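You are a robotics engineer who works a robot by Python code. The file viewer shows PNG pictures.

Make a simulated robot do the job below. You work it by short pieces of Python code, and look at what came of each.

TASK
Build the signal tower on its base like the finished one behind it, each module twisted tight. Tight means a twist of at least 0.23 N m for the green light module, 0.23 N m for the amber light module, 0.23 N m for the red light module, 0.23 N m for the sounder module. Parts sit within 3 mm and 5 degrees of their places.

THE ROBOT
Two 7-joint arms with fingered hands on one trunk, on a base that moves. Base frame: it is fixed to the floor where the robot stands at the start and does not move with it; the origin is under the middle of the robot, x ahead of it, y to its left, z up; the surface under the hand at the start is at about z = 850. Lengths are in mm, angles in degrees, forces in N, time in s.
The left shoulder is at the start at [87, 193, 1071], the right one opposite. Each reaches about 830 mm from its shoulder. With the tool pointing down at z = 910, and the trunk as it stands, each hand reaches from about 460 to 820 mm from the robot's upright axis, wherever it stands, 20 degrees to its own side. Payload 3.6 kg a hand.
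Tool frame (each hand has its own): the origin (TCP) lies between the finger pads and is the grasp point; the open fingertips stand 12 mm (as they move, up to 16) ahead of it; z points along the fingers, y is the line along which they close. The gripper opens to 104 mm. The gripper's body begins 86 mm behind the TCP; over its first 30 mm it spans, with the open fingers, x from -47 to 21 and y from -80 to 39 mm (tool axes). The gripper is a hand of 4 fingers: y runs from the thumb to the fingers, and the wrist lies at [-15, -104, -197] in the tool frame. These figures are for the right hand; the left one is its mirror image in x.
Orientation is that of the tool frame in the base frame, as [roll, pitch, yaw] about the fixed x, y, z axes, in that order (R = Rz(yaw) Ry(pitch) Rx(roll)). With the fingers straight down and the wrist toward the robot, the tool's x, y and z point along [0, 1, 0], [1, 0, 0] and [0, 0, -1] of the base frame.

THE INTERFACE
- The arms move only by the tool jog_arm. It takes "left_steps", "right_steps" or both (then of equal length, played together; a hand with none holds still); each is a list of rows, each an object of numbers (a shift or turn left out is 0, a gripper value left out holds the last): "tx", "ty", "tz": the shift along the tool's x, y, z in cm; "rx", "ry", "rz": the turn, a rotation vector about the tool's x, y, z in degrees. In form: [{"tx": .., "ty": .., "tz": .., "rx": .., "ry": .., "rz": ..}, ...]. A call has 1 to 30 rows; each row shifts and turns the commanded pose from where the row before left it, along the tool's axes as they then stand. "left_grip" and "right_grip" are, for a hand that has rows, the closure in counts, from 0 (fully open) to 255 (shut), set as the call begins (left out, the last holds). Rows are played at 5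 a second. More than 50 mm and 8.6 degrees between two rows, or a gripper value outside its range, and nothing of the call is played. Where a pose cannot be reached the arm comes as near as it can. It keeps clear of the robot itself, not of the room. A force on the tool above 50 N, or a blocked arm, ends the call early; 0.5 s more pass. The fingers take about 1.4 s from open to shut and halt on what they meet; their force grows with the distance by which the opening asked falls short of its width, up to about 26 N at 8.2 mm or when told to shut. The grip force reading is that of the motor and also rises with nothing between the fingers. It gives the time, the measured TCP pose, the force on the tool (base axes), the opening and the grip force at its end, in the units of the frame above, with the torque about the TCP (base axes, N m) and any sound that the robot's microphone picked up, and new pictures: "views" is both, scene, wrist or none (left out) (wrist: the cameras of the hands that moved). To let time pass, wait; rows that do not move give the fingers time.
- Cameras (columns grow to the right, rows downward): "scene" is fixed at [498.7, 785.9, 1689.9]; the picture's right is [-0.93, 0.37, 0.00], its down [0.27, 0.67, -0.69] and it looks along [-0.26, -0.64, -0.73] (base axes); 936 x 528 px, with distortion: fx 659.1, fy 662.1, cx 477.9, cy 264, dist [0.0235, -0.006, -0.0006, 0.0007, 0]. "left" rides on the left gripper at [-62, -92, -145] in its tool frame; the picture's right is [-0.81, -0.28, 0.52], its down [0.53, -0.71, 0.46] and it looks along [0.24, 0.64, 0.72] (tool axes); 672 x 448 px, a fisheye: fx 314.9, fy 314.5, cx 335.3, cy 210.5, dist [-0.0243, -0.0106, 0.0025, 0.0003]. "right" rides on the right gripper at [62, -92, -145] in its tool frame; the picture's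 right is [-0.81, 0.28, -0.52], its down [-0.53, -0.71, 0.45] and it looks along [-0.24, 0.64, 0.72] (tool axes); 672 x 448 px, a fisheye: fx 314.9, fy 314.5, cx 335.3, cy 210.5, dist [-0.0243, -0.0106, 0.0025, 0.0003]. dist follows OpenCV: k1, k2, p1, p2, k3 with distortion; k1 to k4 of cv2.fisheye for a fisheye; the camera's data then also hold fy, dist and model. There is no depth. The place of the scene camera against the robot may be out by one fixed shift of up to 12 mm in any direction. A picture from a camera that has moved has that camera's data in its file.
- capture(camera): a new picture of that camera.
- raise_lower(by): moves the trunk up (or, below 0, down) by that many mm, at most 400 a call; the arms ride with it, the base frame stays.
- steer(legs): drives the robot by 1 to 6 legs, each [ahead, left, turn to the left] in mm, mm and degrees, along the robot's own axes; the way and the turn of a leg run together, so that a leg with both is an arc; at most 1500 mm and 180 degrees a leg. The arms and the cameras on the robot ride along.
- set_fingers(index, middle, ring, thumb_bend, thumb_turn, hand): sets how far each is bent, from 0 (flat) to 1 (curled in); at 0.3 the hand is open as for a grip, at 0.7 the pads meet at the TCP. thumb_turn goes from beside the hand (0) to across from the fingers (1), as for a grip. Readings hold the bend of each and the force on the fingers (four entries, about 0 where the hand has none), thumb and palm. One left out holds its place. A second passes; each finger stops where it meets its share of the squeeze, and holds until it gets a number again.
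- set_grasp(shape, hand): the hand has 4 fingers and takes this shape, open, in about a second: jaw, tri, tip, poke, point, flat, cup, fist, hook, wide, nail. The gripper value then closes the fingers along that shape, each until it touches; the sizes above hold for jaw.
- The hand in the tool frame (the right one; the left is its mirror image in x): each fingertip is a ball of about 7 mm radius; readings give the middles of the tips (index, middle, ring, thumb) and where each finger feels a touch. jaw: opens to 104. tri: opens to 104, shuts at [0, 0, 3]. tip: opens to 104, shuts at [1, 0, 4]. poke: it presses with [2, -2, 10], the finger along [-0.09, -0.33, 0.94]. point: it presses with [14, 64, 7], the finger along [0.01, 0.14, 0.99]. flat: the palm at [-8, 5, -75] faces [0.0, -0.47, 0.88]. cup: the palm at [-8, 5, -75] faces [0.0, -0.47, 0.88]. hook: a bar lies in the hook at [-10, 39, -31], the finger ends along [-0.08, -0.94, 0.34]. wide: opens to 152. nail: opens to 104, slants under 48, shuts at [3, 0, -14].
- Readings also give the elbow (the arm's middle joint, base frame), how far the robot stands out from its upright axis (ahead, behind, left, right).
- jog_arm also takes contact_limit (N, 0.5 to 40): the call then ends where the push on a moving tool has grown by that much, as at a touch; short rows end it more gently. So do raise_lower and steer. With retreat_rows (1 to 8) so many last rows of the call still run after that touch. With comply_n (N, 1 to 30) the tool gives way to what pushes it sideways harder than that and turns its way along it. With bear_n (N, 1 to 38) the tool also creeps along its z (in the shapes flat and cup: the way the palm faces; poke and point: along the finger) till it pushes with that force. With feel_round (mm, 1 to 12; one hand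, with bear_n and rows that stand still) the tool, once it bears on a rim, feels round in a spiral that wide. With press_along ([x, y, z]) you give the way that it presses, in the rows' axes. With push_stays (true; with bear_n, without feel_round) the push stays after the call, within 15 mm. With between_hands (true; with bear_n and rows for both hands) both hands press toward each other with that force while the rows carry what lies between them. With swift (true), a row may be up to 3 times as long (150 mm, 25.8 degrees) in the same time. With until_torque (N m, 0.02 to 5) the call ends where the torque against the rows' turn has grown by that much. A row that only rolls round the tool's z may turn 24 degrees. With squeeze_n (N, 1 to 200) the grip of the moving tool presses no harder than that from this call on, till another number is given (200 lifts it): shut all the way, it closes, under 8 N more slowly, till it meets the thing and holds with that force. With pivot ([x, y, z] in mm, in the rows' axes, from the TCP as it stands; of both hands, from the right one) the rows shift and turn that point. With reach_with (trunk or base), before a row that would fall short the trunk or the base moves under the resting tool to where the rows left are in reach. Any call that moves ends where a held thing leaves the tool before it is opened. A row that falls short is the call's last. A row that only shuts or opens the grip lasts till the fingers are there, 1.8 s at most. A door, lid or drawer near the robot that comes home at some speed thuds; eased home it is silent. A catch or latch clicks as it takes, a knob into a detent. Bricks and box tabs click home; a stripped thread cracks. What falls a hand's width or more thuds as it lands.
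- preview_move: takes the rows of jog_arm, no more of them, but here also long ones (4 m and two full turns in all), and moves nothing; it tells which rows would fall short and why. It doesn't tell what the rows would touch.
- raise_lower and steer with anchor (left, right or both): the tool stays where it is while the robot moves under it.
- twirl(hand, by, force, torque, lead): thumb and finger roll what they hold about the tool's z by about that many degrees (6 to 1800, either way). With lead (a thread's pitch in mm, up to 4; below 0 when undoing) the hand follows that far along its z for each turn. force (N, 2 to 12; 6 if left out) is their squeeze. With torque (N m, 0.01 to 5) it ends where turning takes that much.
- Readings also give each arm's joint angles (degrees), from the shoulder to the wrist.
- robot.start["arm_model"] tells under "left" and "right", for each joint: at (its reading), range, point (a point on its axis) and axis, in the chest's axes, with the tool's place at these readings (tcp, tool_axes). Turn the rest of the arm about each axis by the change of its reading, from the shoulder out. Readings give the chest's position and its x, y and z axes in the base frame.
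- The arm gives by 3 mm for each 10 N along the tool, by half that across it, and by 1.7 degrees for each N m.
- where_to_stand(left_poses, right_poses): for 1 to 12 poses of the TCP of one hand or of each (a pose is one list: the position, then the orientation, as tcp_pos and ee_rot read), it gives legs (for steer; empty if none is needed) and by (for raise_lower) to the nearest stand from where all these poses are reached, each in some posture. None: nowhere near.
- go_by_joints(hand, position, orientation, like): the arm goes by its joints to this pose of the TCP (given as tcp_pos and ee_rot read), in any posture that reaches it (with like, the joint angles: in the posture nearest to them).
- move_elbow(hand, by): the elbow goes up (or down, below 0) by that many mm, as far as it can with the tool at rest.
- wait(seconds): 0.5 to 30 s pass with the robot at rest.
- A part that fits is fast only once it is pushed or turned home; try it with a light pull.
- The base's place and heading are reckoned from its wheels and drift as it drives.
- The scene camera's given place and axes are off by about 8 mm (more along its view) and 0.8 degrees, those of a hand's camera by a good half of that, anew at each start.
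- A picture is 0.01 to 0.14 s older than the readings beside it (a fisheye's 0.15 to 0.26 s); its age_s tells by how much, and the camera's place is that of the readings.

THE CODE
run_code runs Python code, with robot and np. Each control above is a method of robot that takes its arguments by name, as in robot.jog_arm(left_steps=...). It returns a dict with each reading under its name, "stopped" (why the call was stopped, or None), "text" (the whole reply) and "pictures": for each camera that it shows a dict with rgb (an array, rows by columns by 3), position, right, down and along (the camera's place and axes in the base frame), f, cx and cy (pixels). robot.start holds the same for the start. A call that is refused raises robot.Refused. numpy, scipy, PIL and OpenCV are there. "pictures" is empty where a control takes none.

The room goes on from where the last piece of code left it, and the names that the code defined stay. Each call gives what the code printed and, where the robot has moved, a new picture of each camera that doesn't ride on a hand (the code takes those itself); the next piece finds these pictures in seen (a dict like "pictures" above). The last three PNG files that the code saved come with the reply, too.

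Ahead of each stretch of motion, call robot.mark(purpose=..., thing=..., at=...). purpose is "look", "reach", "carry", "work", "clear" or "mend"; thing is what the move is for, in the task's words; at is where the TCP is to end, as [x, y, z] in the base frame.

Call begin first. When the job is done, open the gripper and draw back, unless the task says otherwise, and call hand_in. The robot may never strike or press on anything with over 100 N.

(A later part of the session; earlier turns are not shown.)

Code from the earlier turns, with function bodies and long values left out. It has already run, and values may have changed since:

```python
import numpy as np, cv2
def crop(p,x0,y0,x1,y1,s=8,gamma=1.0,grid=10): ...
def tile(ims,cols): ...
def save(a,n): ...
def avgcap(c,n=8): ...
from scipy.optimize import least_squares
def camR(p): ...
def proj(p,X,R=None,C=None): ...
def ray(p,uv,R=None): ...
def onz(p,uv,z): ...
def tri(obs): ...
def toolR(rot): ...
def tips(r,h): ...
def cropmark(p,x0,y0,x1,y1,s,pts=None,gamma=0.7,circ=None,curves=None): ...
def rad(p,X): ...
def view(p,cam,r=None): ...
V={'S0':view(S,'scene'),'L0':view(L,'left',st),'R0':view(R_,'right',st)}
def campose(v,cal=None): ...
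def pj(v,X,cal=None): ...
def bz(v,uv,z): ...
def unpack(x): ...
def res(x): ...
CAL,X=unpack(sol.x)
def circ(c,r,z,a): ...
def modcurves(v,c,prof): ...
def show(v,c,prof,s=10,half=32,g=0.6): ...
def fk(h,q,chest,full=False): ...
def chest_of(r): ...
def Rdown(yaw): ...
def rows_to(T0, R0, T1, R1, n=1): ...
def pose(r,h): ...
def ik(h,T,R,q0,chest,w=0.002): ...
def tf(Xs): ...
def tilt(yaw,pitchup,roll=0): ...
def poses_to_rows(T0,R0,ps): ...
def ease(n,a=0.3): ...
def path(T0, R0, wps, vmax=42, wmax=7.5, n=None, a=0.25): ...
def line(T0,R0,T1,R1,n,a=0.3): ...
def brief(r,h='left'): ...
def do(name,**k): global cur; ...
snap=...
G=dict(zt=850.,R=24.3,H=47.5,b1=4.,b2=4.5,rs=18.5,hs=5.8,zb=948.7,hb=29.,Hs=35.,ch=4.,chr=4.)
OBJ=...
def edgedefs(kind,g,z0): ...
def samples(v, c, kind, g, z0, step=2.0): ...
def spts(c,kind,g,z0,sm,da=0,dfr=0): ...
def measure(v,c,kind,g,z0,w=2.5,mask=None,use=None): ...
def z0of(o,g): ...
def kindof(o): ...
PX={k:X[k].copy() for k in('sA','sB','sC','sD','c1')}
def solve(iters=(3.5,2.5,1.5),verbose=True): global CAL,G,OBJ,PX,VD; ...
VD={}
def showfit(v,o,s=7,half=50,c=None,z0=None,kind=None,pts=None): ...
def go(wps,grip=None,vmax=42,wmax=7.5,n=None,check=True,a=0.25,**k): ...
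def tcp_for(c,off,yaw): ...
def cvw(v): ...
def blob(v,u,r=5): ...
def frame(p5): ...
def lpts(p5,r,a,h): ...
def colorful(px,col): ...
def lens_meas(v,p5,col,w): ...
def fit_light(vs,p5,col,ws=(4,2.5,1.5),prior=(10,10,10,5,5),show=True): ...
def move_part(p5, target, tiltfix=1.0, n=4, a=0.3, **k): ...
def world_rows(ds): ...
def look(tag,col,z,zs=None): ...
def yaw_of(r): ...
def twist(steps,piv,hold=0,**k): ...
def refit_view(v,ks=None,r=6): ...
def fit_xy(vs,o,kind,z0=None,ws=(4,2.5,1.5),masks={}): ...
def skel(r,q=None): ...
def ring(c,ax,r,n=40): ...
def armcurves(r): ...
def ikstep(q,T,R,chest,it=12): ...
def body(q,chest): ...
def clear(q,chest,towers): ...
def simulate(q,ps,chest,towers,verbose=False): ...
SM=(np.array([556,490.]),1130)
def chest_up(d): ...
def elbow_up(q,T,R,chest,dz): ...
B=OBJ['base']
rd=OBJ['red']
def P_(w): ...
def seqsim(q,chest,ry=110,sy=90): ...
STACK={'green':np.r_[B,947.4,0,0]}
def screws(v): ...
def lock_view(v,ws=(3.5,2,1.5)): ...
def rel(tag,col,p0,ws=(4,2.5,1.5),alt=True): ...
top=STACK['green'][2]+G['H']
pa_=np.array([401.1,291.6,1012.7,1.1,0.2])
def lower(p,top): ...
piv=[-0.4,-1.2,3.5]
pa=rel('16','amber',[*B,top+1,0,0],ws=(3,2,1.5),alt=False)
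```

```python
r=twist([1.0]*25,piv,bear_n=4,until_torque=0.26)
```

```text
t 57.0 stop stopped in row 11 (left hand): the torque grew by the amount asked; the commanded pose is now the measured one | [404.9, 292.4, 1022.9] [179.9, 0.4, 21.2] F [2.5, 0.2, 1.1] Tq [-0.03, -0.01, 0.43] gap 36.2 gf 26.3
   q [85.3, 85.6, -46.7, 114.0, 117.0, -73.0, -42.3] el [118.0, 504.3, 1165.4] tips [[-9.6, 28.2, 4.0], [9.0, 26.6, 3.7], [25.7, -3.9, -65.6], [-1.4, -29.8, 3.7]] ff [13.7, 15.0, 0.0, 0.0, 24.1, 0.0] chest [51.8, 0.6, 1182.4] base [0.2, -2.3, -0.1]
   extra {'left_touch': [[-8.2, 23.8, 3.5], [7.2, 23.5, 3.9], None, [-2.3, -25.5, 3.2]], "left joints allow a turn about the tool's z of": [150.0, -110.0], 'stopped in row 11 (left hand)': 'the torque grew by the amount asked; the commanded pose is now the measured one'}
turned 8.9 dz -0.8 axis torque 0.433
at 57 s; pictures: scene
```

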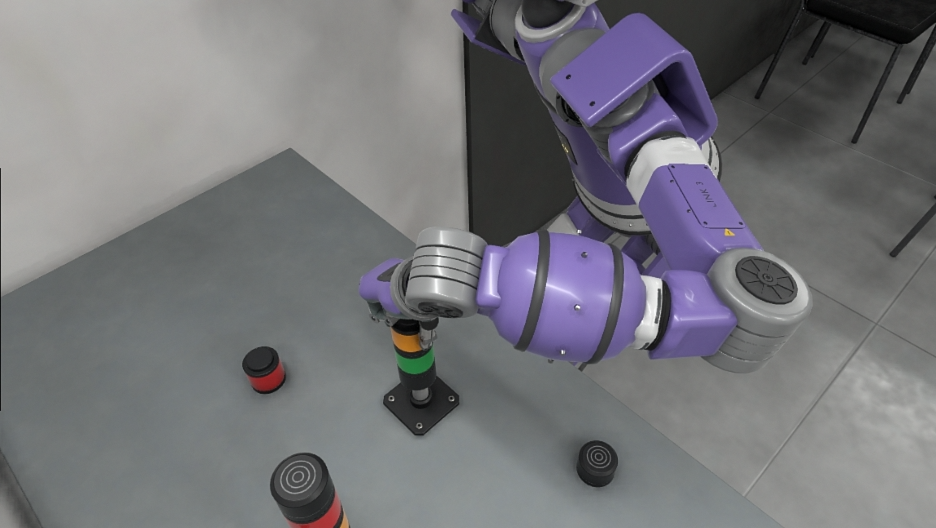

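```python
T,R=pose(cur,'left'); y=yaw_of(cur); q0=np.array(cur['left_joint angles']); ch=chest_of(cur)
TW=[(B,1049),SM]
for de in (0,60,100,130):
  for ry in (110,130,145,160):
    q=elbow_up(q0,T,R,ch,de); e0=fk('left',q,ch,True)[2][3]
    w1=[[T[0],T[1],1068,y],[450,240,1085,y+25],[570,178,1030,ry-25],[*rd,950,ry]]
    q1,wo1,el1,er1=simulate(q,path(T,R,w1),ch,TW)
    q2,wo2,el2,er2=simulate(q1,path(*P_(w1[-1]),[[*rd,879,ry]]),ch,TW)
    w3=[[*rd,950,ry],[565,190,1050,ry-5],[480,245,1100,118],[403,293,1088,113]]
    q3,wo3,el3,er3=simulate(q2,path(*P_([*rd,879,ry]),w3),ch,TW)
    q4,wo4,el4,er4=simulate(q3,path(*P_(w3[-1]),[[403,293,1072,113],[403,293,1072,15]]),ch,[SM])
    print(de,ry,e0.round(),'|',wo1.round(),wo2.round(),wo3.round(),'el',el2.round(),'q2',q2.round(),'q3',q3.round(),'err',np.round([er1,er2,er3,er4],1))
```

```text
0 110 [ 118.  503. 1166.] | [ 10. 138.] [-41. 178.] [-34. 171.] el [ 302.  371. 1061.] q2 [ 90.  39. -69.  98.  34. -85.  74.] q3 [ 105.   77.  -48.  139.   72. -105.   75.] err [0. 0. 0. 0.]
0 130 [ 118.  503. 1166.] | [  8. 137.] [-34. 189.] [-28. 180.] el [ 322.  342. 1063.] q2 [ 92.  33. -72.  93.  32. -97.  92.] q3 [ 105.   77.  -48.  139.   73. -105.   75.] err [0. 0. 0. 0.]
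0 145 [ 118.  503. 1166.] | [ -4. 137.] [-32. 192.] [-26. 180.] el [ 336.  318. 1064.] q2 [  94.   29.  -72.   87.   33. -105.  103.] q3 [ 119.   79.  -63.  139.   74. -102.   76.] err [0. 0. 0. 0.]
0 160 [ 118.  503. 1166.] | [ 13. 137.] [-14. 193.] [-12. 188.] el [ 354.  298. 1092.] q2 [ 101.   25.  -82.   79.   43. -108.  119.] q3 [134.  80. -80. 139.  75. -99.  77.] err [0. 0. 0. 0.]
60 110 [ 114.  502. 1197.] | [ 44. 138.] [ 46. 196.] [ 53. 197.] el [ 342.  327. 1252.] q2 [ 138.   29. -139.   98.   58.  -52.  107.] q3 [ 170.   79. -118.  139.   77.  -92.   78.] err [0. 0. 0. 0.]
60 130 [ 114.  502. 1197.] | [ 43. 137.] [ 70. 220.] [ 75. 212.] el [ 356.  293. 1252.] q2 [ 137.   22. -138.   94.   68.  -62.  120.] q3 [ 170.   79. -118.  139.   77.  -92.   78.] err [0. 0. 0. 0.]
60 145 [ 114.  502. 1197.] | [ 42. 137.] [ 89. 229.] [ 94. 212.] el [ 364.  269. 1247.] q2 [ 136.   18. -138.   87.   77.  -69.  128.] q3 [ 170.   79. -118.  139.   77.  -92.   78.] err [0. 0. 0. 0.]
60 160 [ 114.  502. 1197.] | [ 42. 137.] [106. 236.] [101. 211.] el [ 371.  247. 1237.] q2 [ 134.   14. -137.   79.   86.  -76.  134.] q3 [ 170.   79. -118.  139.   77.  -92.   78.] err [0. 0. 0. 0.]
100 110 [ 114.  502. 1197.] | [ 44. 138.] [ 46. 196.] [ 53. 197.] el [ 342.  327. 1252.] q2 [ 138.   29. -139.   98.   58.  -52.  107.] q3 [ 170.   79. -118.  139.   77.  -92.   78.] err [0. 0. 0. 0.]
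100 130 [ 114.  502. 1197.] | [ 43. 137.] [ 70. 220.] [ 75. 212.] el [ 356.  293. 1252.] q2 [ 137.   22. -138.   94.   68.  -62.  120.] q3 [ 170.   79. -118.  139.   77.  -92.   78.] err [0. 0. 0. 0.]
100 145 [ 114.  502. 1197.] | [ 42. 137.] [ 89. 229.] [ 94. 212.] el [ 364.  269. 1247.] q2 [ 136.   18. -138.   87.   77.  -69.  128.] q3 [ 170.   79. -118.  139.   77.  -92.   78.] err [0. 0. 0. 0.]
100 160 [ 114.  502. 1197.] | [ 42. 137.] [106. 236.] [101. 211.] el [ 371.  247. 1237.] q2 [ 134.   14. -137.   79.   86.  -76.  134.] q3 [ 170.   79. -118.  139.   77.  -92.   78.] err [0. 0. 0. 0.]
130 110 [ 114.  502. 1197.] | [ 44. 138.] [ 46. 196.] [ 53. 197.] el [ 342.  327. 1252.] q2 [ 138.   29. -139.   98.   58.  -52.  107.] q3 [ 170.   79. -118.  139.   77.  -92.   78.] err [0. 0. 0. 0.]
130 130 [ 114.  502. 1197.] | [ 43. 137.] [ 70. 220.] [ 75. 212.] el [ 356.  293. 1252.] q2 [ 137.   22. -138.   94.   68.  -62.  120.] q3 [ 170.   79. -118.  139.   77.  -92.   78.] err [0. 0. 0. 0.]
130 145 [ 114.  502. 1197.] | [ 42. 137.] [ 89. 229.] [ 94. 212.] el [ 364.  269. 1247.] q2 [ 136.   18. -138.   87.   77.  -69.  128.] q3 [ 170.   79. -118.  139.   77.  -92.   78.] err [0. 0. 0. 0.]
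130 160 [ 114.  502. 1197.] | [ 42. 137.] [106. 236.] [101. 211.] el [ 371.  247. 1237.] q2 [ 134.   14. -137.   79.   86.  -76.  134.] q3 [ 170.   79. -118.  139.   77.  -92.   78.] err [0. 0. 0. 0.]
at 57 s; pictures: none, as the robot has not moved
```

```python
ry=135; rt=tcp_for(rd,[0,-1.6],ry)
w1=[[T[0],T[1],1070,y],[455,240,1092,y+30],[560,185,1075,ry-25],[*rt,1045,ry]]
q1,wo1,el1,er1=simulate(q0,path(T,R,w1),ch,TW,True)
for de in (60,90,120):
    q=elbow_up(q1,*P_(w1[-1]),ch,de); e0=fk('left',q,ch,True)[2][3]
    q2,wo2,el2,er2=simulate(q,path(*P_(w1[-1]),[[*rt,879,ry]]),ch,TW)
    w3=[[*rt,950,ry],[565,190,1050,ry-5],[480,245,1100,118],[403,293,1088,113]]
    q3,wo3,el3,er3=simulate(q2,path(*P_([*rt,879,ry]),w3),ch,TW)
    print(de,e0.round(),wo2.round(),wo3.round(),el2.round(),q2.round(),q3.round(),er2,er3)
print(robot.preview_move(left_steps=poses_to_rows(T,R,path(T,R,w1)))['text'])
```

```text
[ 405.  292. 1029.] [ 86.  85. -46. 114. 117. -74. -42.] [ 120.  502. 1165.] [ 43. 137.] 0.0
[ 405.  292. 1048.] [ 88.  84. -45. 113. 118. -77. -40.] [ 125.  502. 1166.] [ 62. 143.] 0.0
[ 407.  290. 1076.] [ 92.  82. -42. 112. 117. -82. -35.] [ 135.  499. 1165.] [ 89. 156.] 0.0
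[ 418.  277. 1084.] [ 94.  80. -42. 114. 113. -80. -25.] [ 146.  497. 1163.] [ 97. 167.] 0.0
[ 430.  264. 1089.] [ 96.  77. -43. 116. 107. -79. -14.] [ 158.  493. 1160.] [102. 176.] 0.0
[ 443.  251. 1091.] [ 98.  75. -44. 117. 101. -79.  -3.] [ 172.  489. 1158.] [104. 184.] 0.0
[ 455.  240. 1092.] [ 99.  72. -45. 119.  94. -80.   7.] [ 187.  483. 1156.] [106. 191.] 0.0
[ 468.  231. 1092.] [101.  69. -47. 119.  87. -82.  17.] [ 203.  476. 1154.] [108. 192.] 0.0
[ 482.  222. 1091.] [103.  65. -49. 120.  81. -84.  27.] [ 220.  468. 1153.] [111. 191.] 0.0
[ 496.  214. 1089.] [104.  62. -51. 119.  75. -87.  36.] [ 238.  457. 1152.] [115. 190.] 0.0
[ 509.  206. 1087.] [106.  58. -53. 118.  69. -91.  44.] [ 256.  444. 1152.] [121. 190.] 0.0
[ 523.  199. 1084.] [107.  54. -55. 116.  64. -95.  52.] [ 273.  431. 1152.] [116. 188.] 0.0
[ 537.  193. 1081.] [108.  50. -57. 114.  60. -99.  59.] [ 289.  416. 1152.] [110. 184.] 0.0
[ 549.  188. 1078.] [ 109.   46.  -59.  111.   56. -103.   65.] [ 304.  400. 1153.] [ 93. 182.] 0.0
[ 562.  184. 1074.] [ 110.   42.  -61.  107.   53. -106.   71.] [ 317.  384. 1153.] [ 78. 181.] 0.0
[ 573.  181. 1068.] [ 110.   39.  -63.  103.   50. -109.   77.] [ 329.  368. 1153.] [ 65. 180.] 0.0
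[ 583.  179. 1059.] [ 110.   36.  -64.  100.   47. -111.   82.] [ 338.  354. 1151.] [ 53. 179.] 0.0
[ 591.  177. 1052.] [ 110.   33.  -65.   96.   46. -113.   86.] [ 344.  342. 1149.] [ 45. 180.] 0.0
[ 596.  177. 1047.] [ 110.   32.  -66.   94.   44. -114.   88.] [ 348.  335. 1147.] [ 41. 181.] 0.0
[ 598.  177. 1045.] [ 110.   31.  -66.   93.   44. -114.   89.] [ 349.  332. 1147.] [ 39. 181.] 0.0
60 [ 342.  344. 1206.] [ 14. 179.] [ 20. 179.] [ 342.  341. 1128.] [109.  33. -95.  91.  46. -91. 107.] [131.  80. -76. 139.  75. -99.  77.] 0.0009302140302921481 0.0011099083970707677
90 [ 337.  343. 1236.] [ 28. 180.] [ 34. 180.] [ 348.  337. 1157.] [ 116.   32. -105.   91.   52.  -86.  111.] [144.  80. -90. 139.  75. -97.  77.] 0.0008261896420050677 0.0011220022359076467
120 [ 332.  337. 1267.] [ 44. 185.] [ 50. 185.] [ 352.  327. 1187.] [ 123.   30. -116.   91.   58.  -80.  115.] [ 157.   80. -105.  139.   76.  -95.   78.] 0.0007351726807179173 0.001189198460075584
every row is in reach
left fingertips at the last pose, as now bent (base frame): [[622.0, 188.0, 1041.0], [608.0, 199.0, 1041.0], [575.0, 190.0, 1111.0], [575.0, 153.0, 1042.0]]
at 57 s; pictures: scene
```

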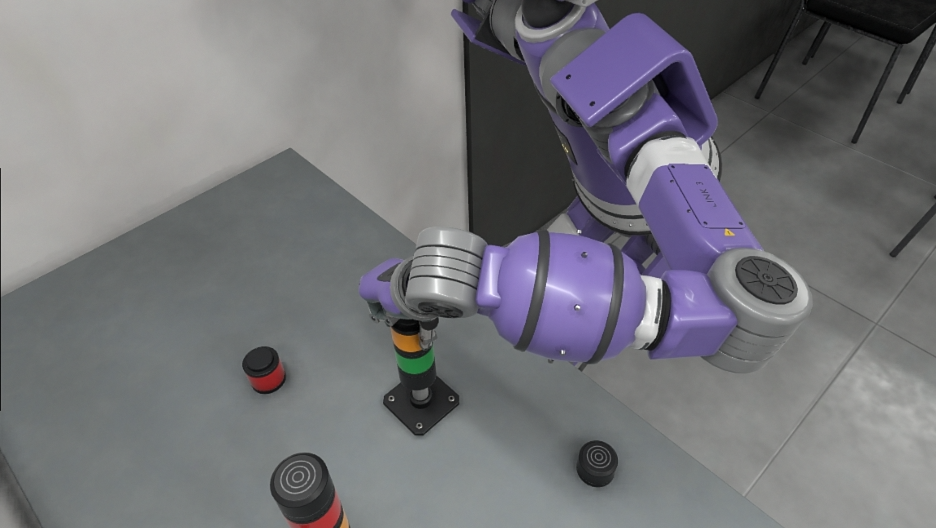

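```python
robot.mark(purpose='clear',thing='amber light module',at=[T[0],T[1],1070])
do('jog_arm',left_steps=[dict(tx=0.)],left_grip=45)
robot.mark(purpose='reach',thing='red light module',at=[rt[0],rt[1],1055])
w1[-1][2]=1055
go(w1)
def nowclear(tw=None):
    c,el=clear(np.array(cur['left_joint angles']),chest_of(cur),tw or TW); print('clearance',c.round(),'elbow',el.round()); return c
nowclear()
do('move_elbow',hand='left',by=130); nowclear()
snap('17'); cr=fit_xy(['L17'],'red','light')
for v in('S17',): lock_view(v)
pa=fit_light(['S17'],[*B,995.4,0,0],'amber',ws=(2.5,1.5),prior=(.5,.5,5,1,1))
T,R=pose(cur,'left'); rt=tcp_for(cr,[0,-1.6],ry)
simulate(np.array(cur['left_joint angles']),path(T,R,[[*rt,879,ry]]),chest_of(cur),TW,True)
save(tile([cv2.resize(V['L17']['rgb'],None,fx=1.4,fy=1.4),showfit('L17','red',8,36,c=cr)],2),'a.png')
```

```text
t 58.5 stop None | [403.6, 293.2, 1022.7] [180.0, 0.5, 20.5] F [0.5, 0.6, 0.3] Tq [-0.01, -0.02, -0.01] gap 86.7 gf 0.1
   q [85.3, 85.4, -46.7, 113.8, 117.2, -73.5, -42.9] el [118.2, 503.1, 1166.0] tips [[-8.7, 50.1, 4.2], [8.8, 50.3, 4.6], [24.9, -6.7, -55.7], [-0.1, -50.7, 2.9]] ff [0.0, 0.0, 0.1, 0.0, 0.0, 0.0] chest [51.5, 0.7, 1182.5] base [0.2, -2.3, -0.1]
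   extra {'left_mean force': [1.18, 0.0, 0.32], 'right_mean force': [0.11, -0.27, -0.02], "left joints allow a turn about the tool's z of": [150.0, -110.0]}
20 rows
t 63.0 stop None | [599.4, 175.9, 1055.3] [-179.8, 0.0, 134.9] F [-1.0, 0.6, -0.1] Tq [0.01, 0.02, -0.01] gap 86.6 gf 0.1
   q [121.5, 33.4, -80.2, 92.0, 55.8, -107.8, 94.2] el [342.2, 341.6, 1193.8] tips [[-8.7, 50.1, 4.2], [8.8, 50.3, 4.6], [24.9, -6.7, -55.7], [-0.1, -50.7, 2.9]] ff [0.0, 0.0, 0.0, 0.0, 0.0, 0.0] chest [51.9, 0.2, 1179.9] base [0.2, -2.3, -0.1]
   extra {"left joints allow a turn about the tool's z of": [160.0, -80.0]}
clearance [ 86. 185.] elbow [ 345.  341. 1193.]
t 64.6 stop None | [599.7, 176.2, 1055.2] [-179.8, 0.0, 134.9] F [-0.1, 0.3, -0.3] Tq [-0.01, 0.0, -0.01] gap 86.6 gf 0.0
   q [152.9, 26.5, -127.0, 92.0, 84.4, -78.8, 104.7] el [316.3, 310.0, 1327.0] tips [[-8.7, 50.1, 4.2], [8.8, 50.3, 4.6], [24.9, -6.7, -55.7], [-0.1, -50.7, 2.9]] ff [0.0, 0.1, 0.0, 0.0, 0.0, 0.1] chest [51.2, -0.7, 1182.9] base [0.2, -2.3, -0.1]
clearance [176. 263.] elbow [ 316.  310. 1326.]
red ['L17'] [593.98 173.46] moved [-2.55 -1.96] n 91 rms 0.44
S17 [] [62] corr [ 0.1   0.15 -0.06 -0.02  0.01 -0.  ] rms 0.32
bottom [399.78 292.79 996.37] tilt about x,y [-0.56  0.46] sd [0.31 0.49 0.83 0.4  0.42] {'S17': 65} rms 0.18
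[ 599.  176. 1038.] [ 151.   26. -128.   93.   83.  -77.  106.] [ 320.  310. 1319.] [168. 259.] 0.0
[ 598.  176. 1002.] [ 148.   26. -129.   94.   80.  -75.  110.] [ 329.  309. 1304.] [149. 247.] 0.0
[597. 175. 967.] [ 145.   25. -131.   94.   77.  -73.  114.] [ 337.  306. 1288.] [124. 237.] 0.0
[596. 175. 932.] [ 141.   25. -133.   94.   73.  -71.  117.] [ 346.  302. 1271.] [101. 229.] 0.0
[596. 175. 897.] [ 137.   23. -134.   93.   70.  -69.  120.] [ 354.  296. 1252.] [ 80. 220.] 0.0
[595. 175. 879.] [ 135.   23. -135.   92.   69.  -68.  122.] [ 358.  293. 1241.] [ 71. 216.] 0.0
at 65 s; pictures: scene, f.png, a.png
```

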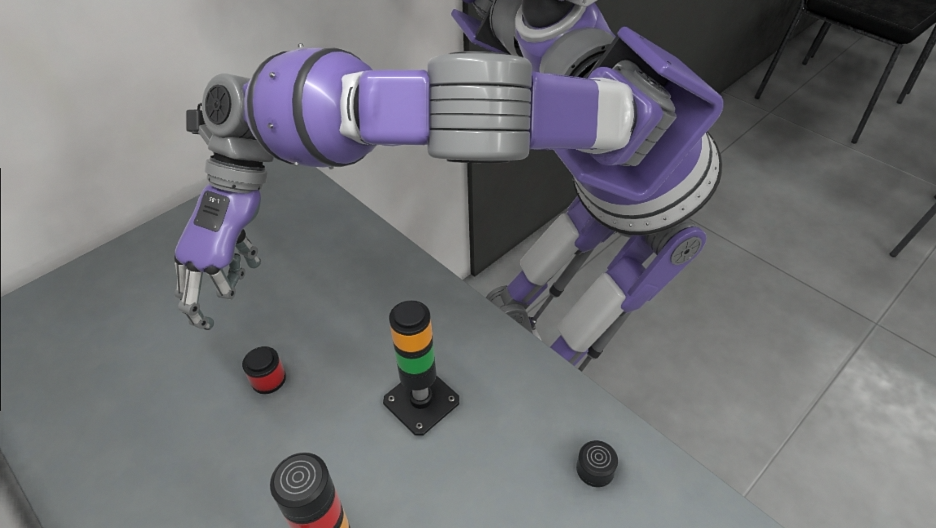

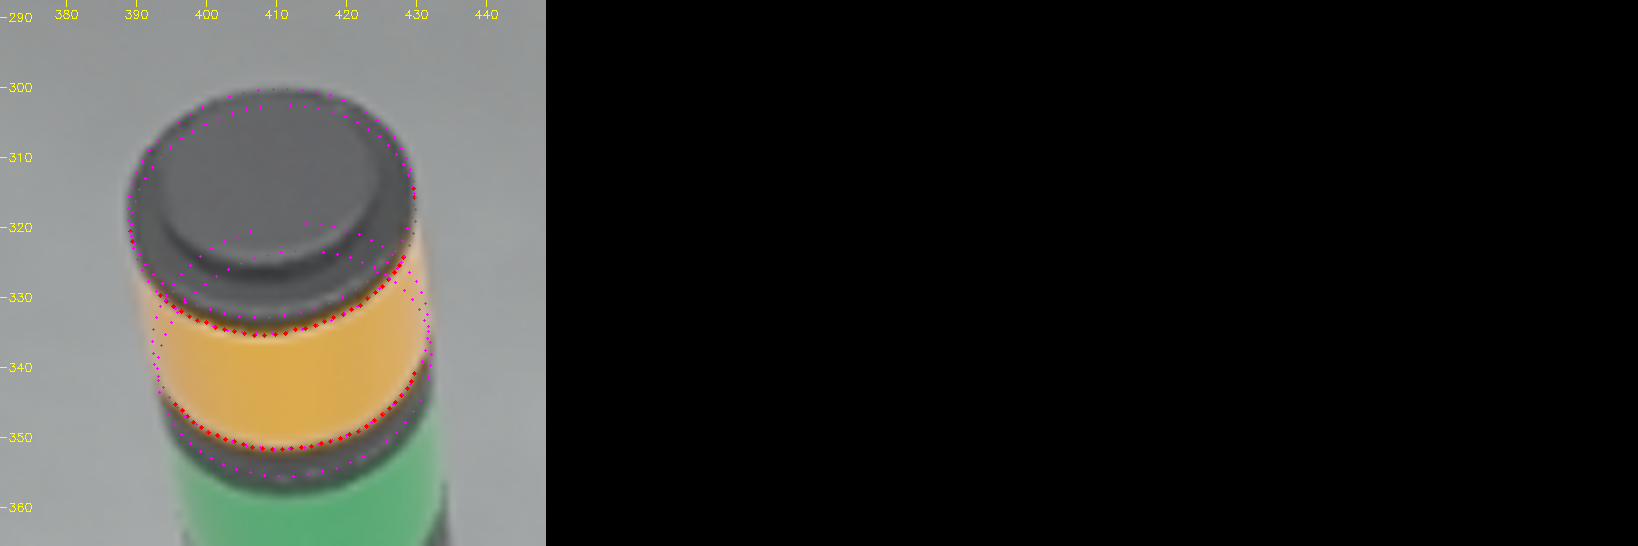

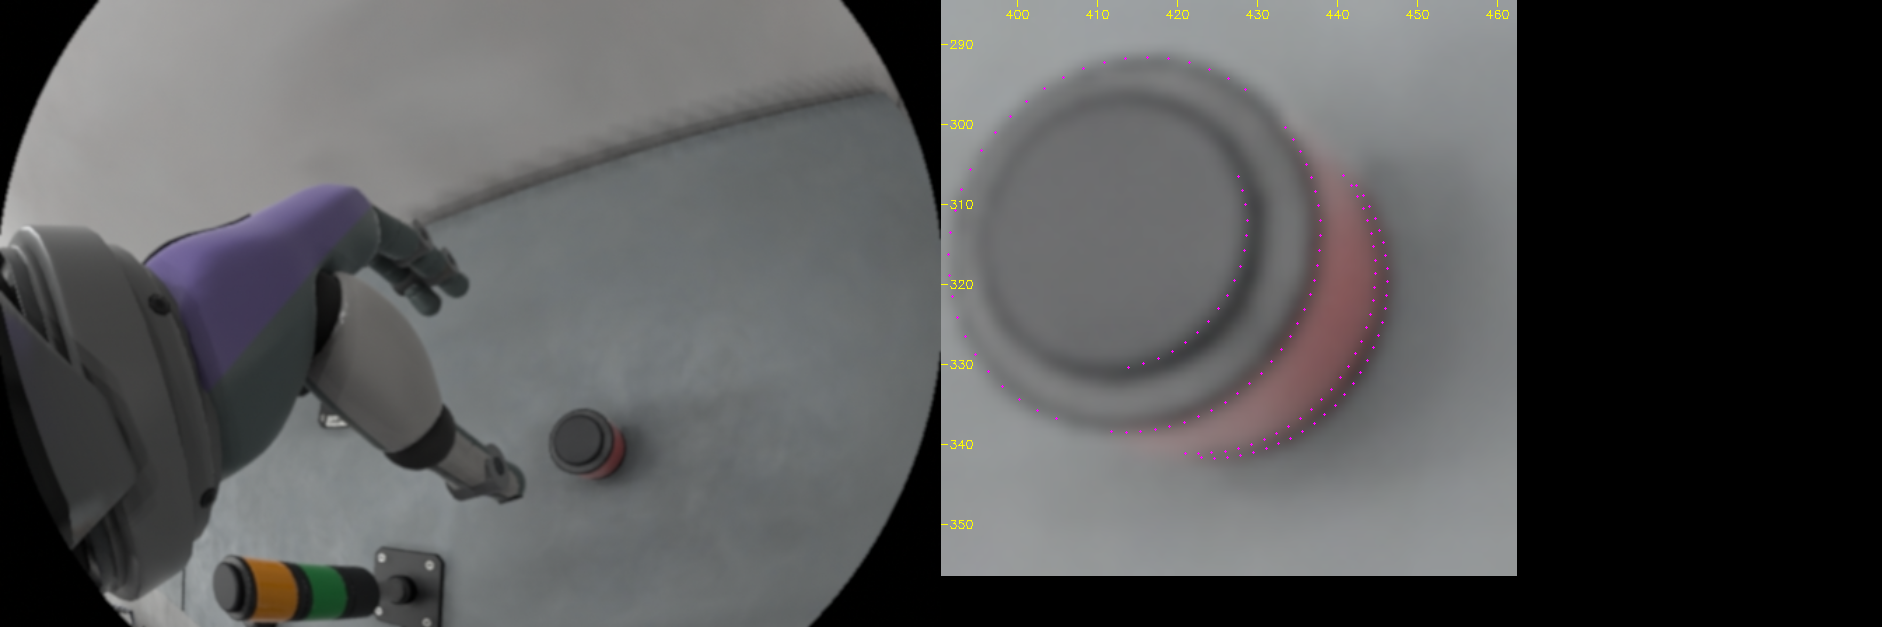

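```python
STACK['amber']=np.r_[B,995.6,0,0]
rt=tcp_for((cr+rd)/2,[0,-1.6],ry)
robot.mark(purpose='reach',thing='red light module',at=[rt[0],rt[1],879])
go([[*rt,940,ry]],vmax=35); c=nowclear()
snap('18',('left',)); cr=fit_xy(['L18'],'red','light')
assert c[0]>75 and np.linalg.norm(cr-rd)<6
rt=tcp_for(cr,[0,-1.6],ry)
go([[*rt,910,ry],[*rt,879,ry]],vmax=18); nowclear()
snap('19',('left',)); OBJ['red']=cr; c2=fit_xy(['L19'],'red','light',masks={'L19':lambda u:(u[:,0]>330)&(u[:,1]<305)})
T,R=pose(cur,'left'); o=R.T@np.r_[c2-T[:2],0]; print('in tool',o)
if abs(o[0])<3.5 and abs(o[1]+1.6)<4:
    do('jog_arm',left_steps=[dict(tx=0.)],left_grip=255)
snap('20',('left',))
save(tile([showfit('L19','red',6,70,c=c2),showfit('L20','red',6,70,c=c2)],2),'a.png')
```

```text
4 rows
t 65.9 stop None | [592.3, 175.0, 940.3] [-179.8, 0.0, 134.9] F [-0.7, 0.2, -0.8] Tq [-0.01, -0.02, 0.03] gap 86.6 gf 0.0
   q [137.7, 28.5, -125.0, 95.4, 69.8, -76.9, 115.2] el [344.7, 319.2, 1256.4] tips [[-8.7, 50.1, 4.2], [8.8, 50.3, 4.6], [24.9, -6.7, -55.7], [-0.1, -50.7, 2.9]] ff [0.0, 0.0, 0.0, 0.1, 0.0, 0.0] chest [51.5, 0.4, 1181.6] base [0.2, -2.3, -0.1]
   extra {"left joints allow a turn about the tool's z of": [70.0, -90.0]}
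clearance [ 95. 214.] elbow [ 343.  321. 1254.]
red ['L18'] [596.65 173.28] moved [ 0.12 -2.14] n 130 rms 0.46
5 rows
t 67.2 stop None | [601.2, 173.3, 880.1] [179.7, -0.3, 135.4] F [0.1, 0.1, -0.8] Tq [-0.04, 0.03, 0.04] gap 86.6 gf 0.1
   q [128.8, 26.3, -124.4, 90.3, 63.5, -75.0, 118.1] el [358.3, 310.8, 1212.2] tips [[-8.7, 50.1, 4.2], [8.8, 50.3, 4.6], [24.9, -6.7, -55.7], [-0.1, -50.7, 2.9]] ff [0.0, 0.1, 0.0, 0.0, 0.0, 0.1] chest [51.5, 0.4, 1181.5] base [0.2, -2.3, -0.1]
   extra {"left joints allow a turn about the tool's z of": [70.0, -80.0]}
clearance [ 61. 196.] elbow [ 357.  310. 1211.]
red ['L19'] [595.31 170.96] moved [-1.34 -2.32] n 67 rms 0.39
in tool [ 2.55 -5.8  -0.02]
at 67 s; pictures: scene, a.png
```

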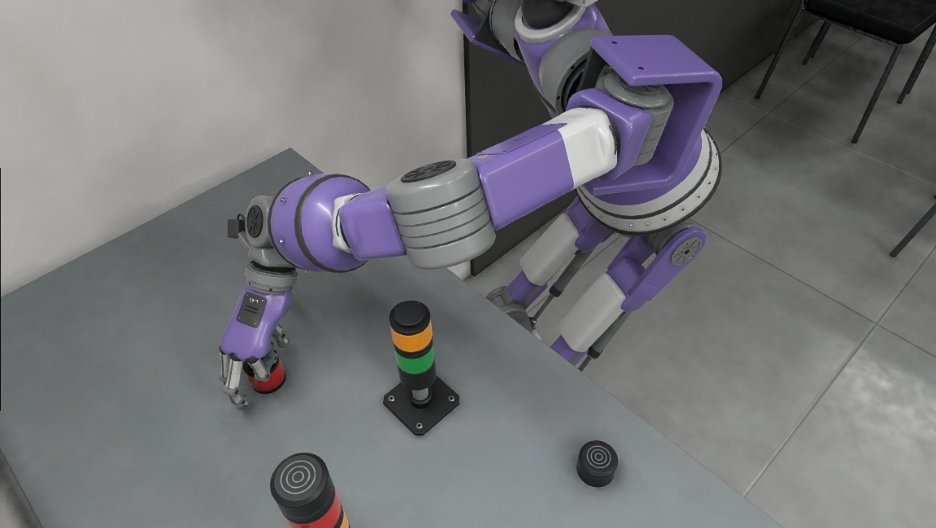

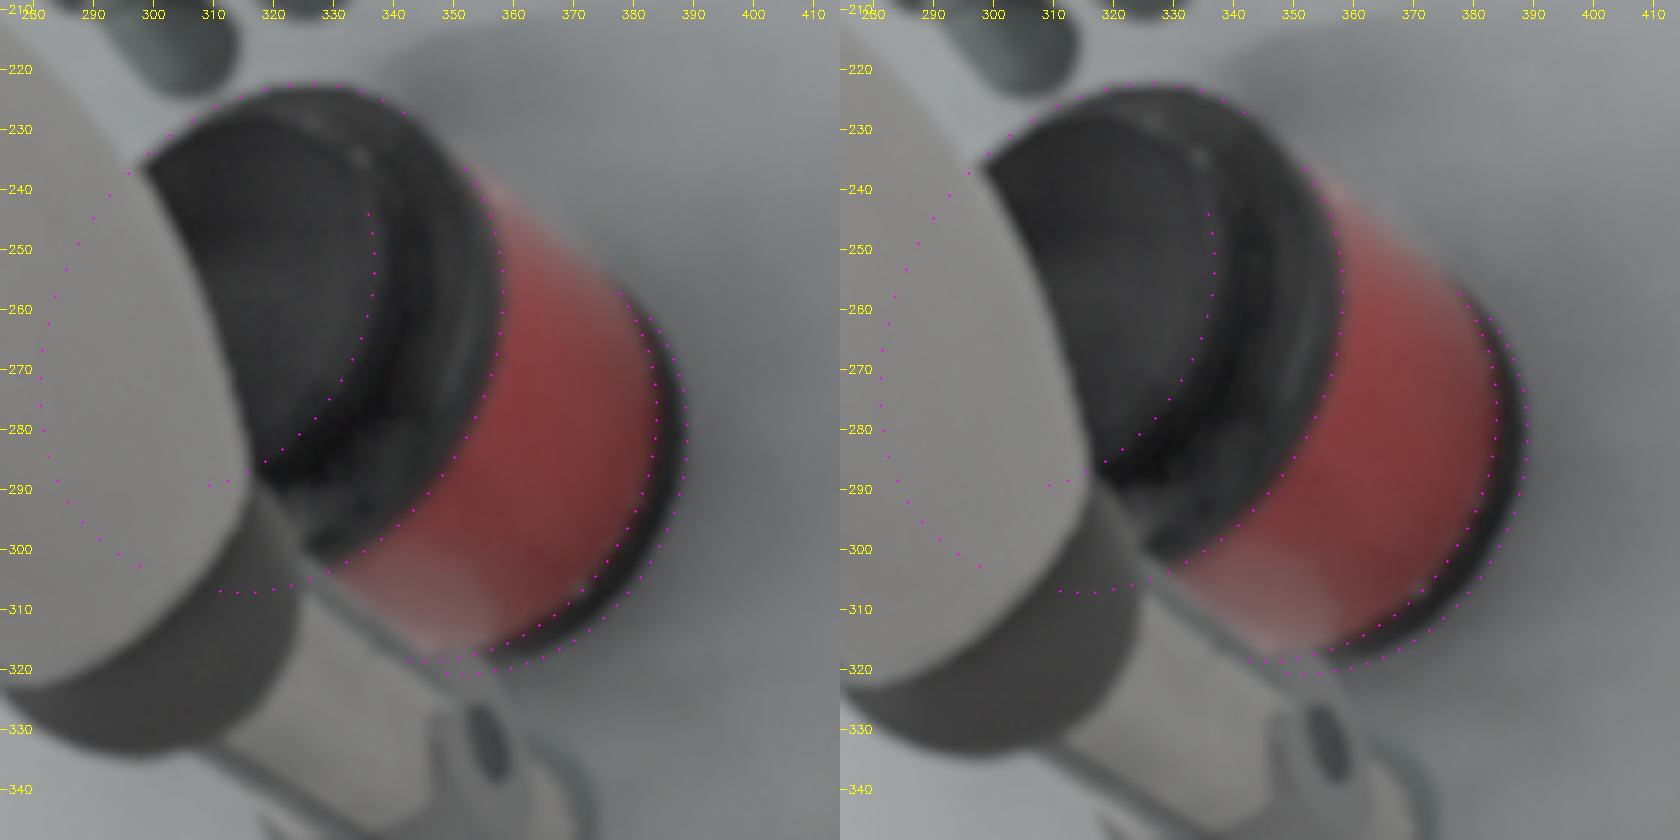

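```python
do('jog_arm',left_steps=[dict(tx=0.2,ty=-0.28)]+[dict(tx=0.)]*8,left_grip=255)
assert cur['left_finger forces'][4]>5 and 34<cur['left_finger_gap']<48
T,R=pose(cur,'left'); top=STACK['amber'][2]+G['H']; b=tcp_for(B,[0,-1.8],113)
w3=[[T[0],T[1],950,ry],[565,190,1050,ry-5],[480,245,1100,118],[*b,1088,113]]
q3,wo3,el3,er3=simulate(np.array(cur['left_joint angles']),path(T,R,w3),chest_of(cur),TW); print(wo3,el3,q3,er3)
robot.mark(purpose='carry',thing='red light module',at=[b[0],b[1],1088])
assert wo3.min()>40
go(w3)
snap('21'); pr=rel('21','red',[*B,cur['left_tcp_pos'][2]-29,0,0],ws=(6,4,2.5,1.5))
save(tile([crop(V['L21'],295,210,440,345,6,.45),crop(V['S21'],375,265,455,400,6,.5)],2),'a.png')
```

```text
t 69.5 stop None | [597.1, 174.6, 882.3] [179.7, -0.2, 135.4] F [-0.9, -0.1, -0.9] Tq [-0.02, 0.01, -0.01] gap 41.7 gf 25.9
   q [129.0, 26.7, -124.4, 91.2, 63.4, -75.2, 118.4] el [355.8, 310.8, 1215.3] tips [[-8.2, 27.0, 4.4], [9.1, 25.2, 4.3], [25.2, -6.8, -56.0], [-0.3, -32.3, 2.9]] ff [3.5, 4.3, 0.0, 0.1, 7.8, 0.1] chest [51.5, 0.4, 1181.5] base [0.2, -2.3, -0.1]
   extra {'left_mean force': [0.08, 0.05, 0.02], 'left_touch': [[-6.7, 21.8, 3.2], [7.5, 20.5, 4.2], None, [0.6, -26.9, 3.1]], 'right_mean force': [-0.24, -0.11, 0.12], "left joints allow a turn about the tool's z of": [70.0, -80.0]}
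[ 66.05 197.93] [ 130.83  494.99 1228.75] [ 169.55   79.45 -117.38  138.76   77.05  -92.39   78.21] 0.0012488197349856064
12 rows
t 72.3 stop None | [398.7, 294.4, 1085.7] [179.6, 0.2, 112.6] F [-0.1, -0.4, -0.5] Tq [0.02, 0.0, 0.0] gap 35.9 gf 25.8
   q [154.3, 81.4, -99.5, 139.5, 76.5, -95.7, 77.0] el [133.5, 496.9, 1206.8] tips [[-8.8, 25.9, 4.5], [9.9, 25.4, 3.3], [25.0, -4.6, -64.5], [0.3, -30.7, 3.2]] ff [12.2, 12.7, 0.1, 0.0, 25.8, 0.0] chest [53.5, 0.3, 1176.5] base [0.2, -2.3, -0.1]
   extra {'left_touch': [[-7.8, 22.3, 3.9], [8.2, 22.7, 3.9], None, [0.1, -25.9, 3.9]], "left joints allow a turn about the tool's z of": [240.0, -100.0]}
L21 ['sA', 'sC', 'sD'] [35, 50] corr [-0.09 -1.68  0.52  0.28 -0.03 -0.14] rms 0.37
S21 [] [63, 63] corr [ 0.17  0.17 -0.05 -0.02  0.01  0.  ] rms 0.35
R21 ['sA', 'sC', 'sD'] [53, 54] corr [-0.18 -0.5  -0.32 -0.02 -0.1   0.03] rms 0.35
bottom [ 398.49  293.29 1054.49] tilt about x,y [ 0.01 -0.71] sd [0.29 0.15 0.13 0.2  0.39] {'L21': 46, 'S21': 49, 'R21': 50} rms 0.54
=> offset [-1.27  0.46] gap 11.51 tilt [ 0.01 -0.71]
bottom [ 398.43  293.31 1054.58] tilt about x,y [ 0.01 -0.7 ] sd [0.31 0.16 0.14 0.22 0.43] {'L21': 45, 'S21': 47} rms 0.59
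bottom [ 398.82  293.48 1053.91] tilt about x,y [-0.01 -0.45] sd [0.34 0.32 0.74 0.24 0.43] {'L21': 45, 'R21': 50} rms 0.29
bottom [ 397.46  292.84 1054.16] tilt about x,y [-0.5  -0.57] sd [0.48 0.31 0.17 0.39 0.62] {'S21': 47, 'R21': 50} rms 0.4
in tool [-0.84 -0.84 31.21] tilt [-0.06  0.26]
at 72 s; pictures: scene, f.png, a.png
```

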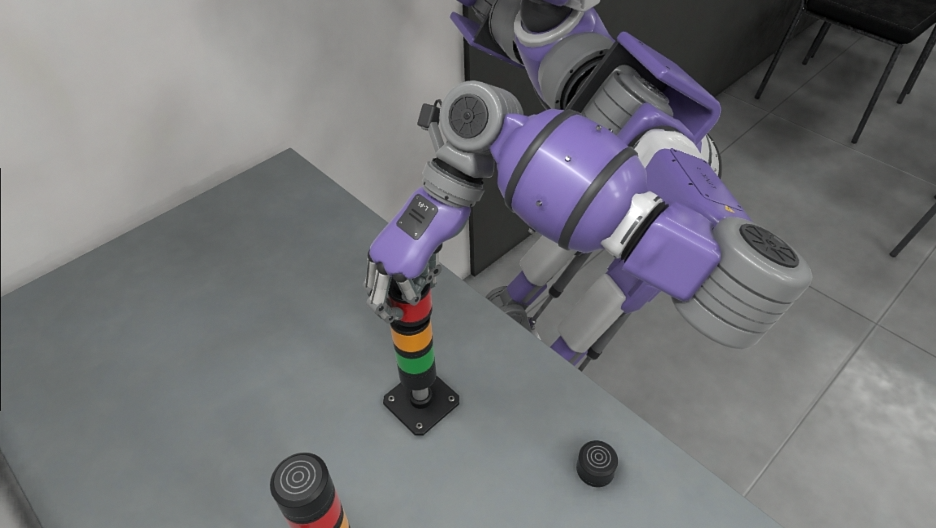

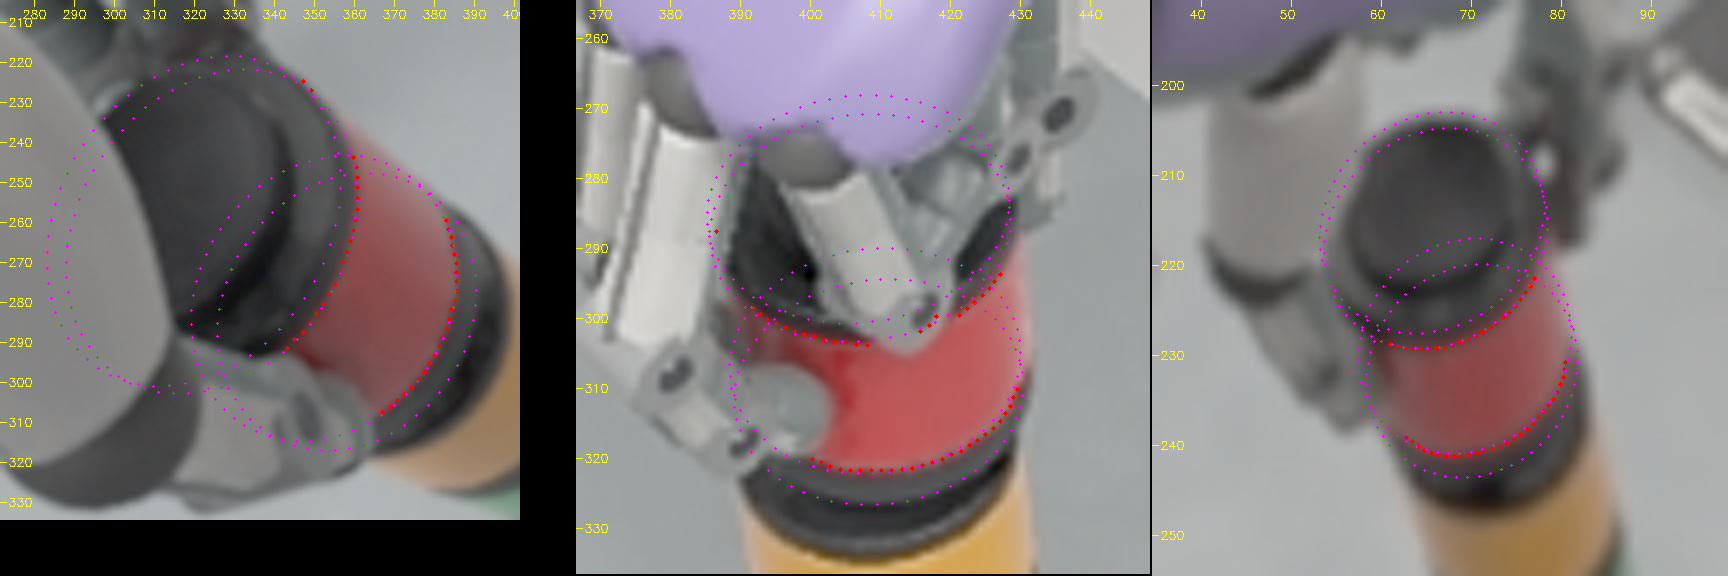

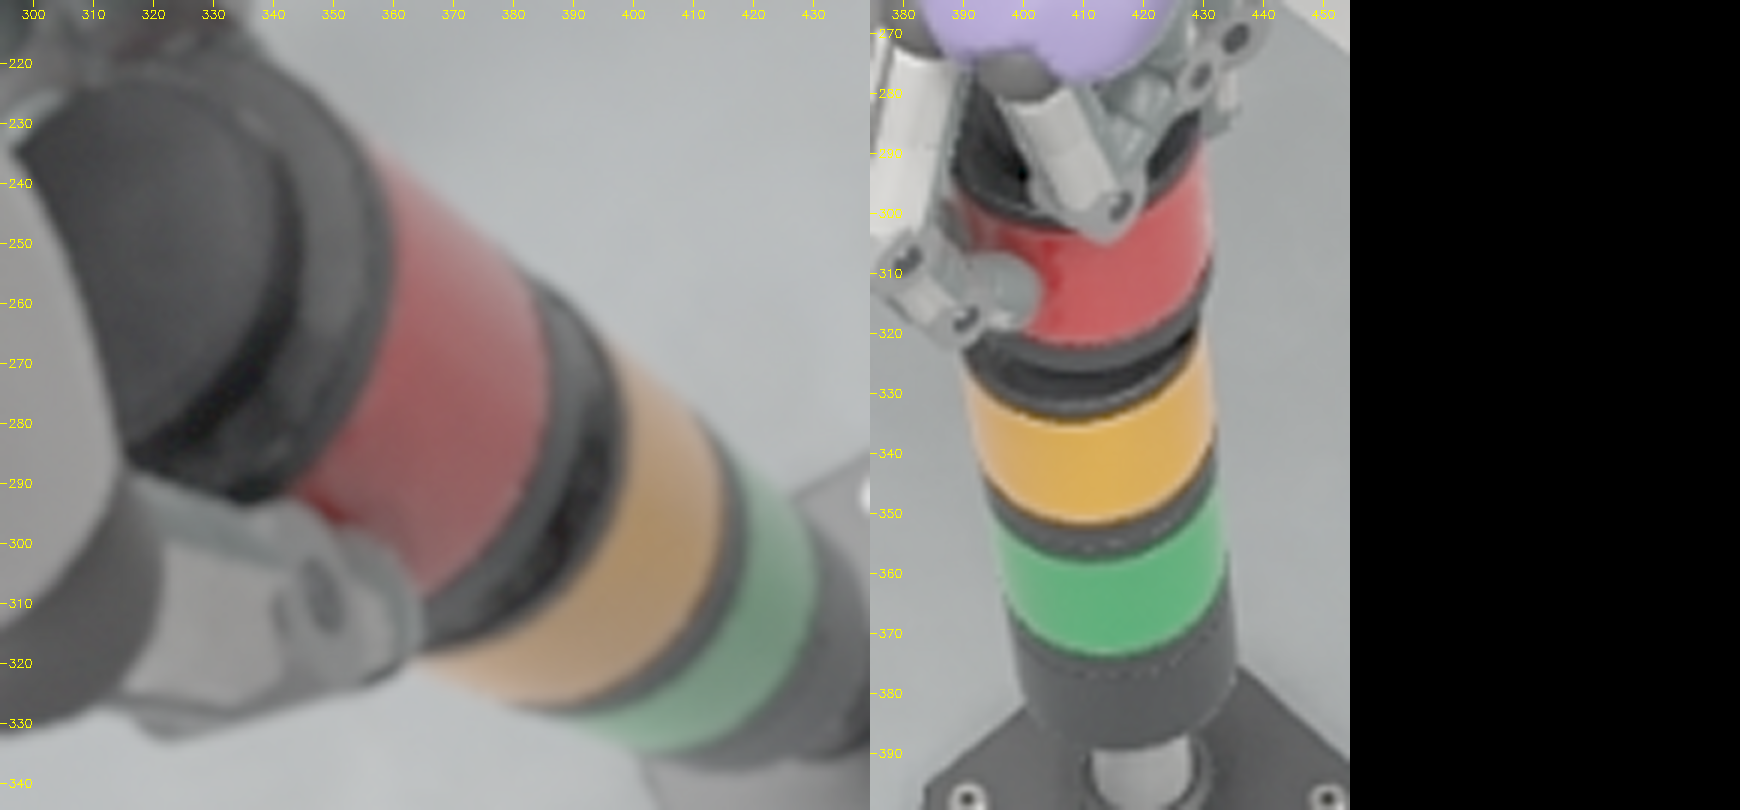

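```python
pr_=pr.copy(); pr_[:2]=B+[-1.5,0.45]
robot.mark(purpose='carry',thing='red light module',at=[400,294,1075])
lower(pr_,top)
snap('22'); pr=rel('22','red',[*B,top+2,0,0])
save(tile([crop(V['L22'],295,210,440,345,6,.45),crop(V['S22'],375,265,455,400,6,.5)],2),'a.png')
```

```text
t 74.7 stop stopped in row 10 (left hand): the force on the tool changed by as much as was asked; the commanded pose now lies on the row's line, as far along as the tool got | [403.5, 292.9, 1076.8] [179.7, 0.2, 112.8] F [-1.0, -1.1, 0.7] Tq [-0.02, 0.04, 0.03] gap 36.0 gf 26.1
   q [152.6, 81.2, -100.2, 139.5, 74.7, -94.5, 77.6] el [137.2, 495.2, 1206.9] tips [[-8.8, 25.9, 4.5], [9.9, 25.4, 3.3], [25.0, -4.6, -64.5], [0.3, -30.7, 3.2]] ff [12.4, 12.9, 0.1, 0.1, 26.2, 0.0] chest [53.3, 0.3, 1176.5] base [0.2, -2.3, -0.1]
   extra {'left_touch': [[-7.7, 22.4, 4.1], [7.9, 21.3, 3.3], None, [0.4, -26.3, 3.4]], "left joints allow a turn about the tool's z of": [240.0, -100.0], 'stopped in row 10 (left hand)': "the force on the tool changed by as much as was asked; the commanded pose now lies on the row's line, as far along as the tool got"}
L22 ['sA', 'sC', 'sD'] [32, 53] corr [ 0.31  0.71 -0.35  0.05 -0.09 -0.14] rms 0.31
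S22 [] [63, 63] corr [ 0.18  0.13 -0.08 -0.02  0.01  0.  ] rms 0.35
R22 ['sA', 'sC', 'sD'] [53, 53] corr [-0.03 -0.58 -0.21  0.02 -0.04 -0.02] rms 0.33
bottom [ 400.23  292.91 1044.85] tilt about x,y [ 0.08 -0.45] sd [0.27 0.15 0.12 0.2  0.35] {'L22': 46, 'S22': 49, 'R22': 47} rms 0.37
=> offset [0.48 0.08] gap 1.88 tilt [ 0.08 -0.45]
bottom [ 400.22  292.97 1044.87] tilt about x,y [ 0.16 -0.4 ] sd [0.28 0.16 0.12 0.21 0.37] {'L22': 46, 'S22': 49} rms 0.38
bottom [ 400.12  293.2  1044.47] tilt about x,y [ 0.16 -0.29] sd [0.36 0.36 0.82 0.25 0.43] {'L22': 46, 'R22': 47} rms 0.31
bottom [ 400.2   292.41 1044.74] tilt about x,y [-0.42 -0.2 ] sd [0.46 0.29 0.17 0.38 0.6 ] {'S22': 49, 'R22': 47} rms 0.3
in tool [ 1.39 -3.17 31.93] tilt [0.1  0.15]
at 75 s; pictures: scene, f.png, a.png
```

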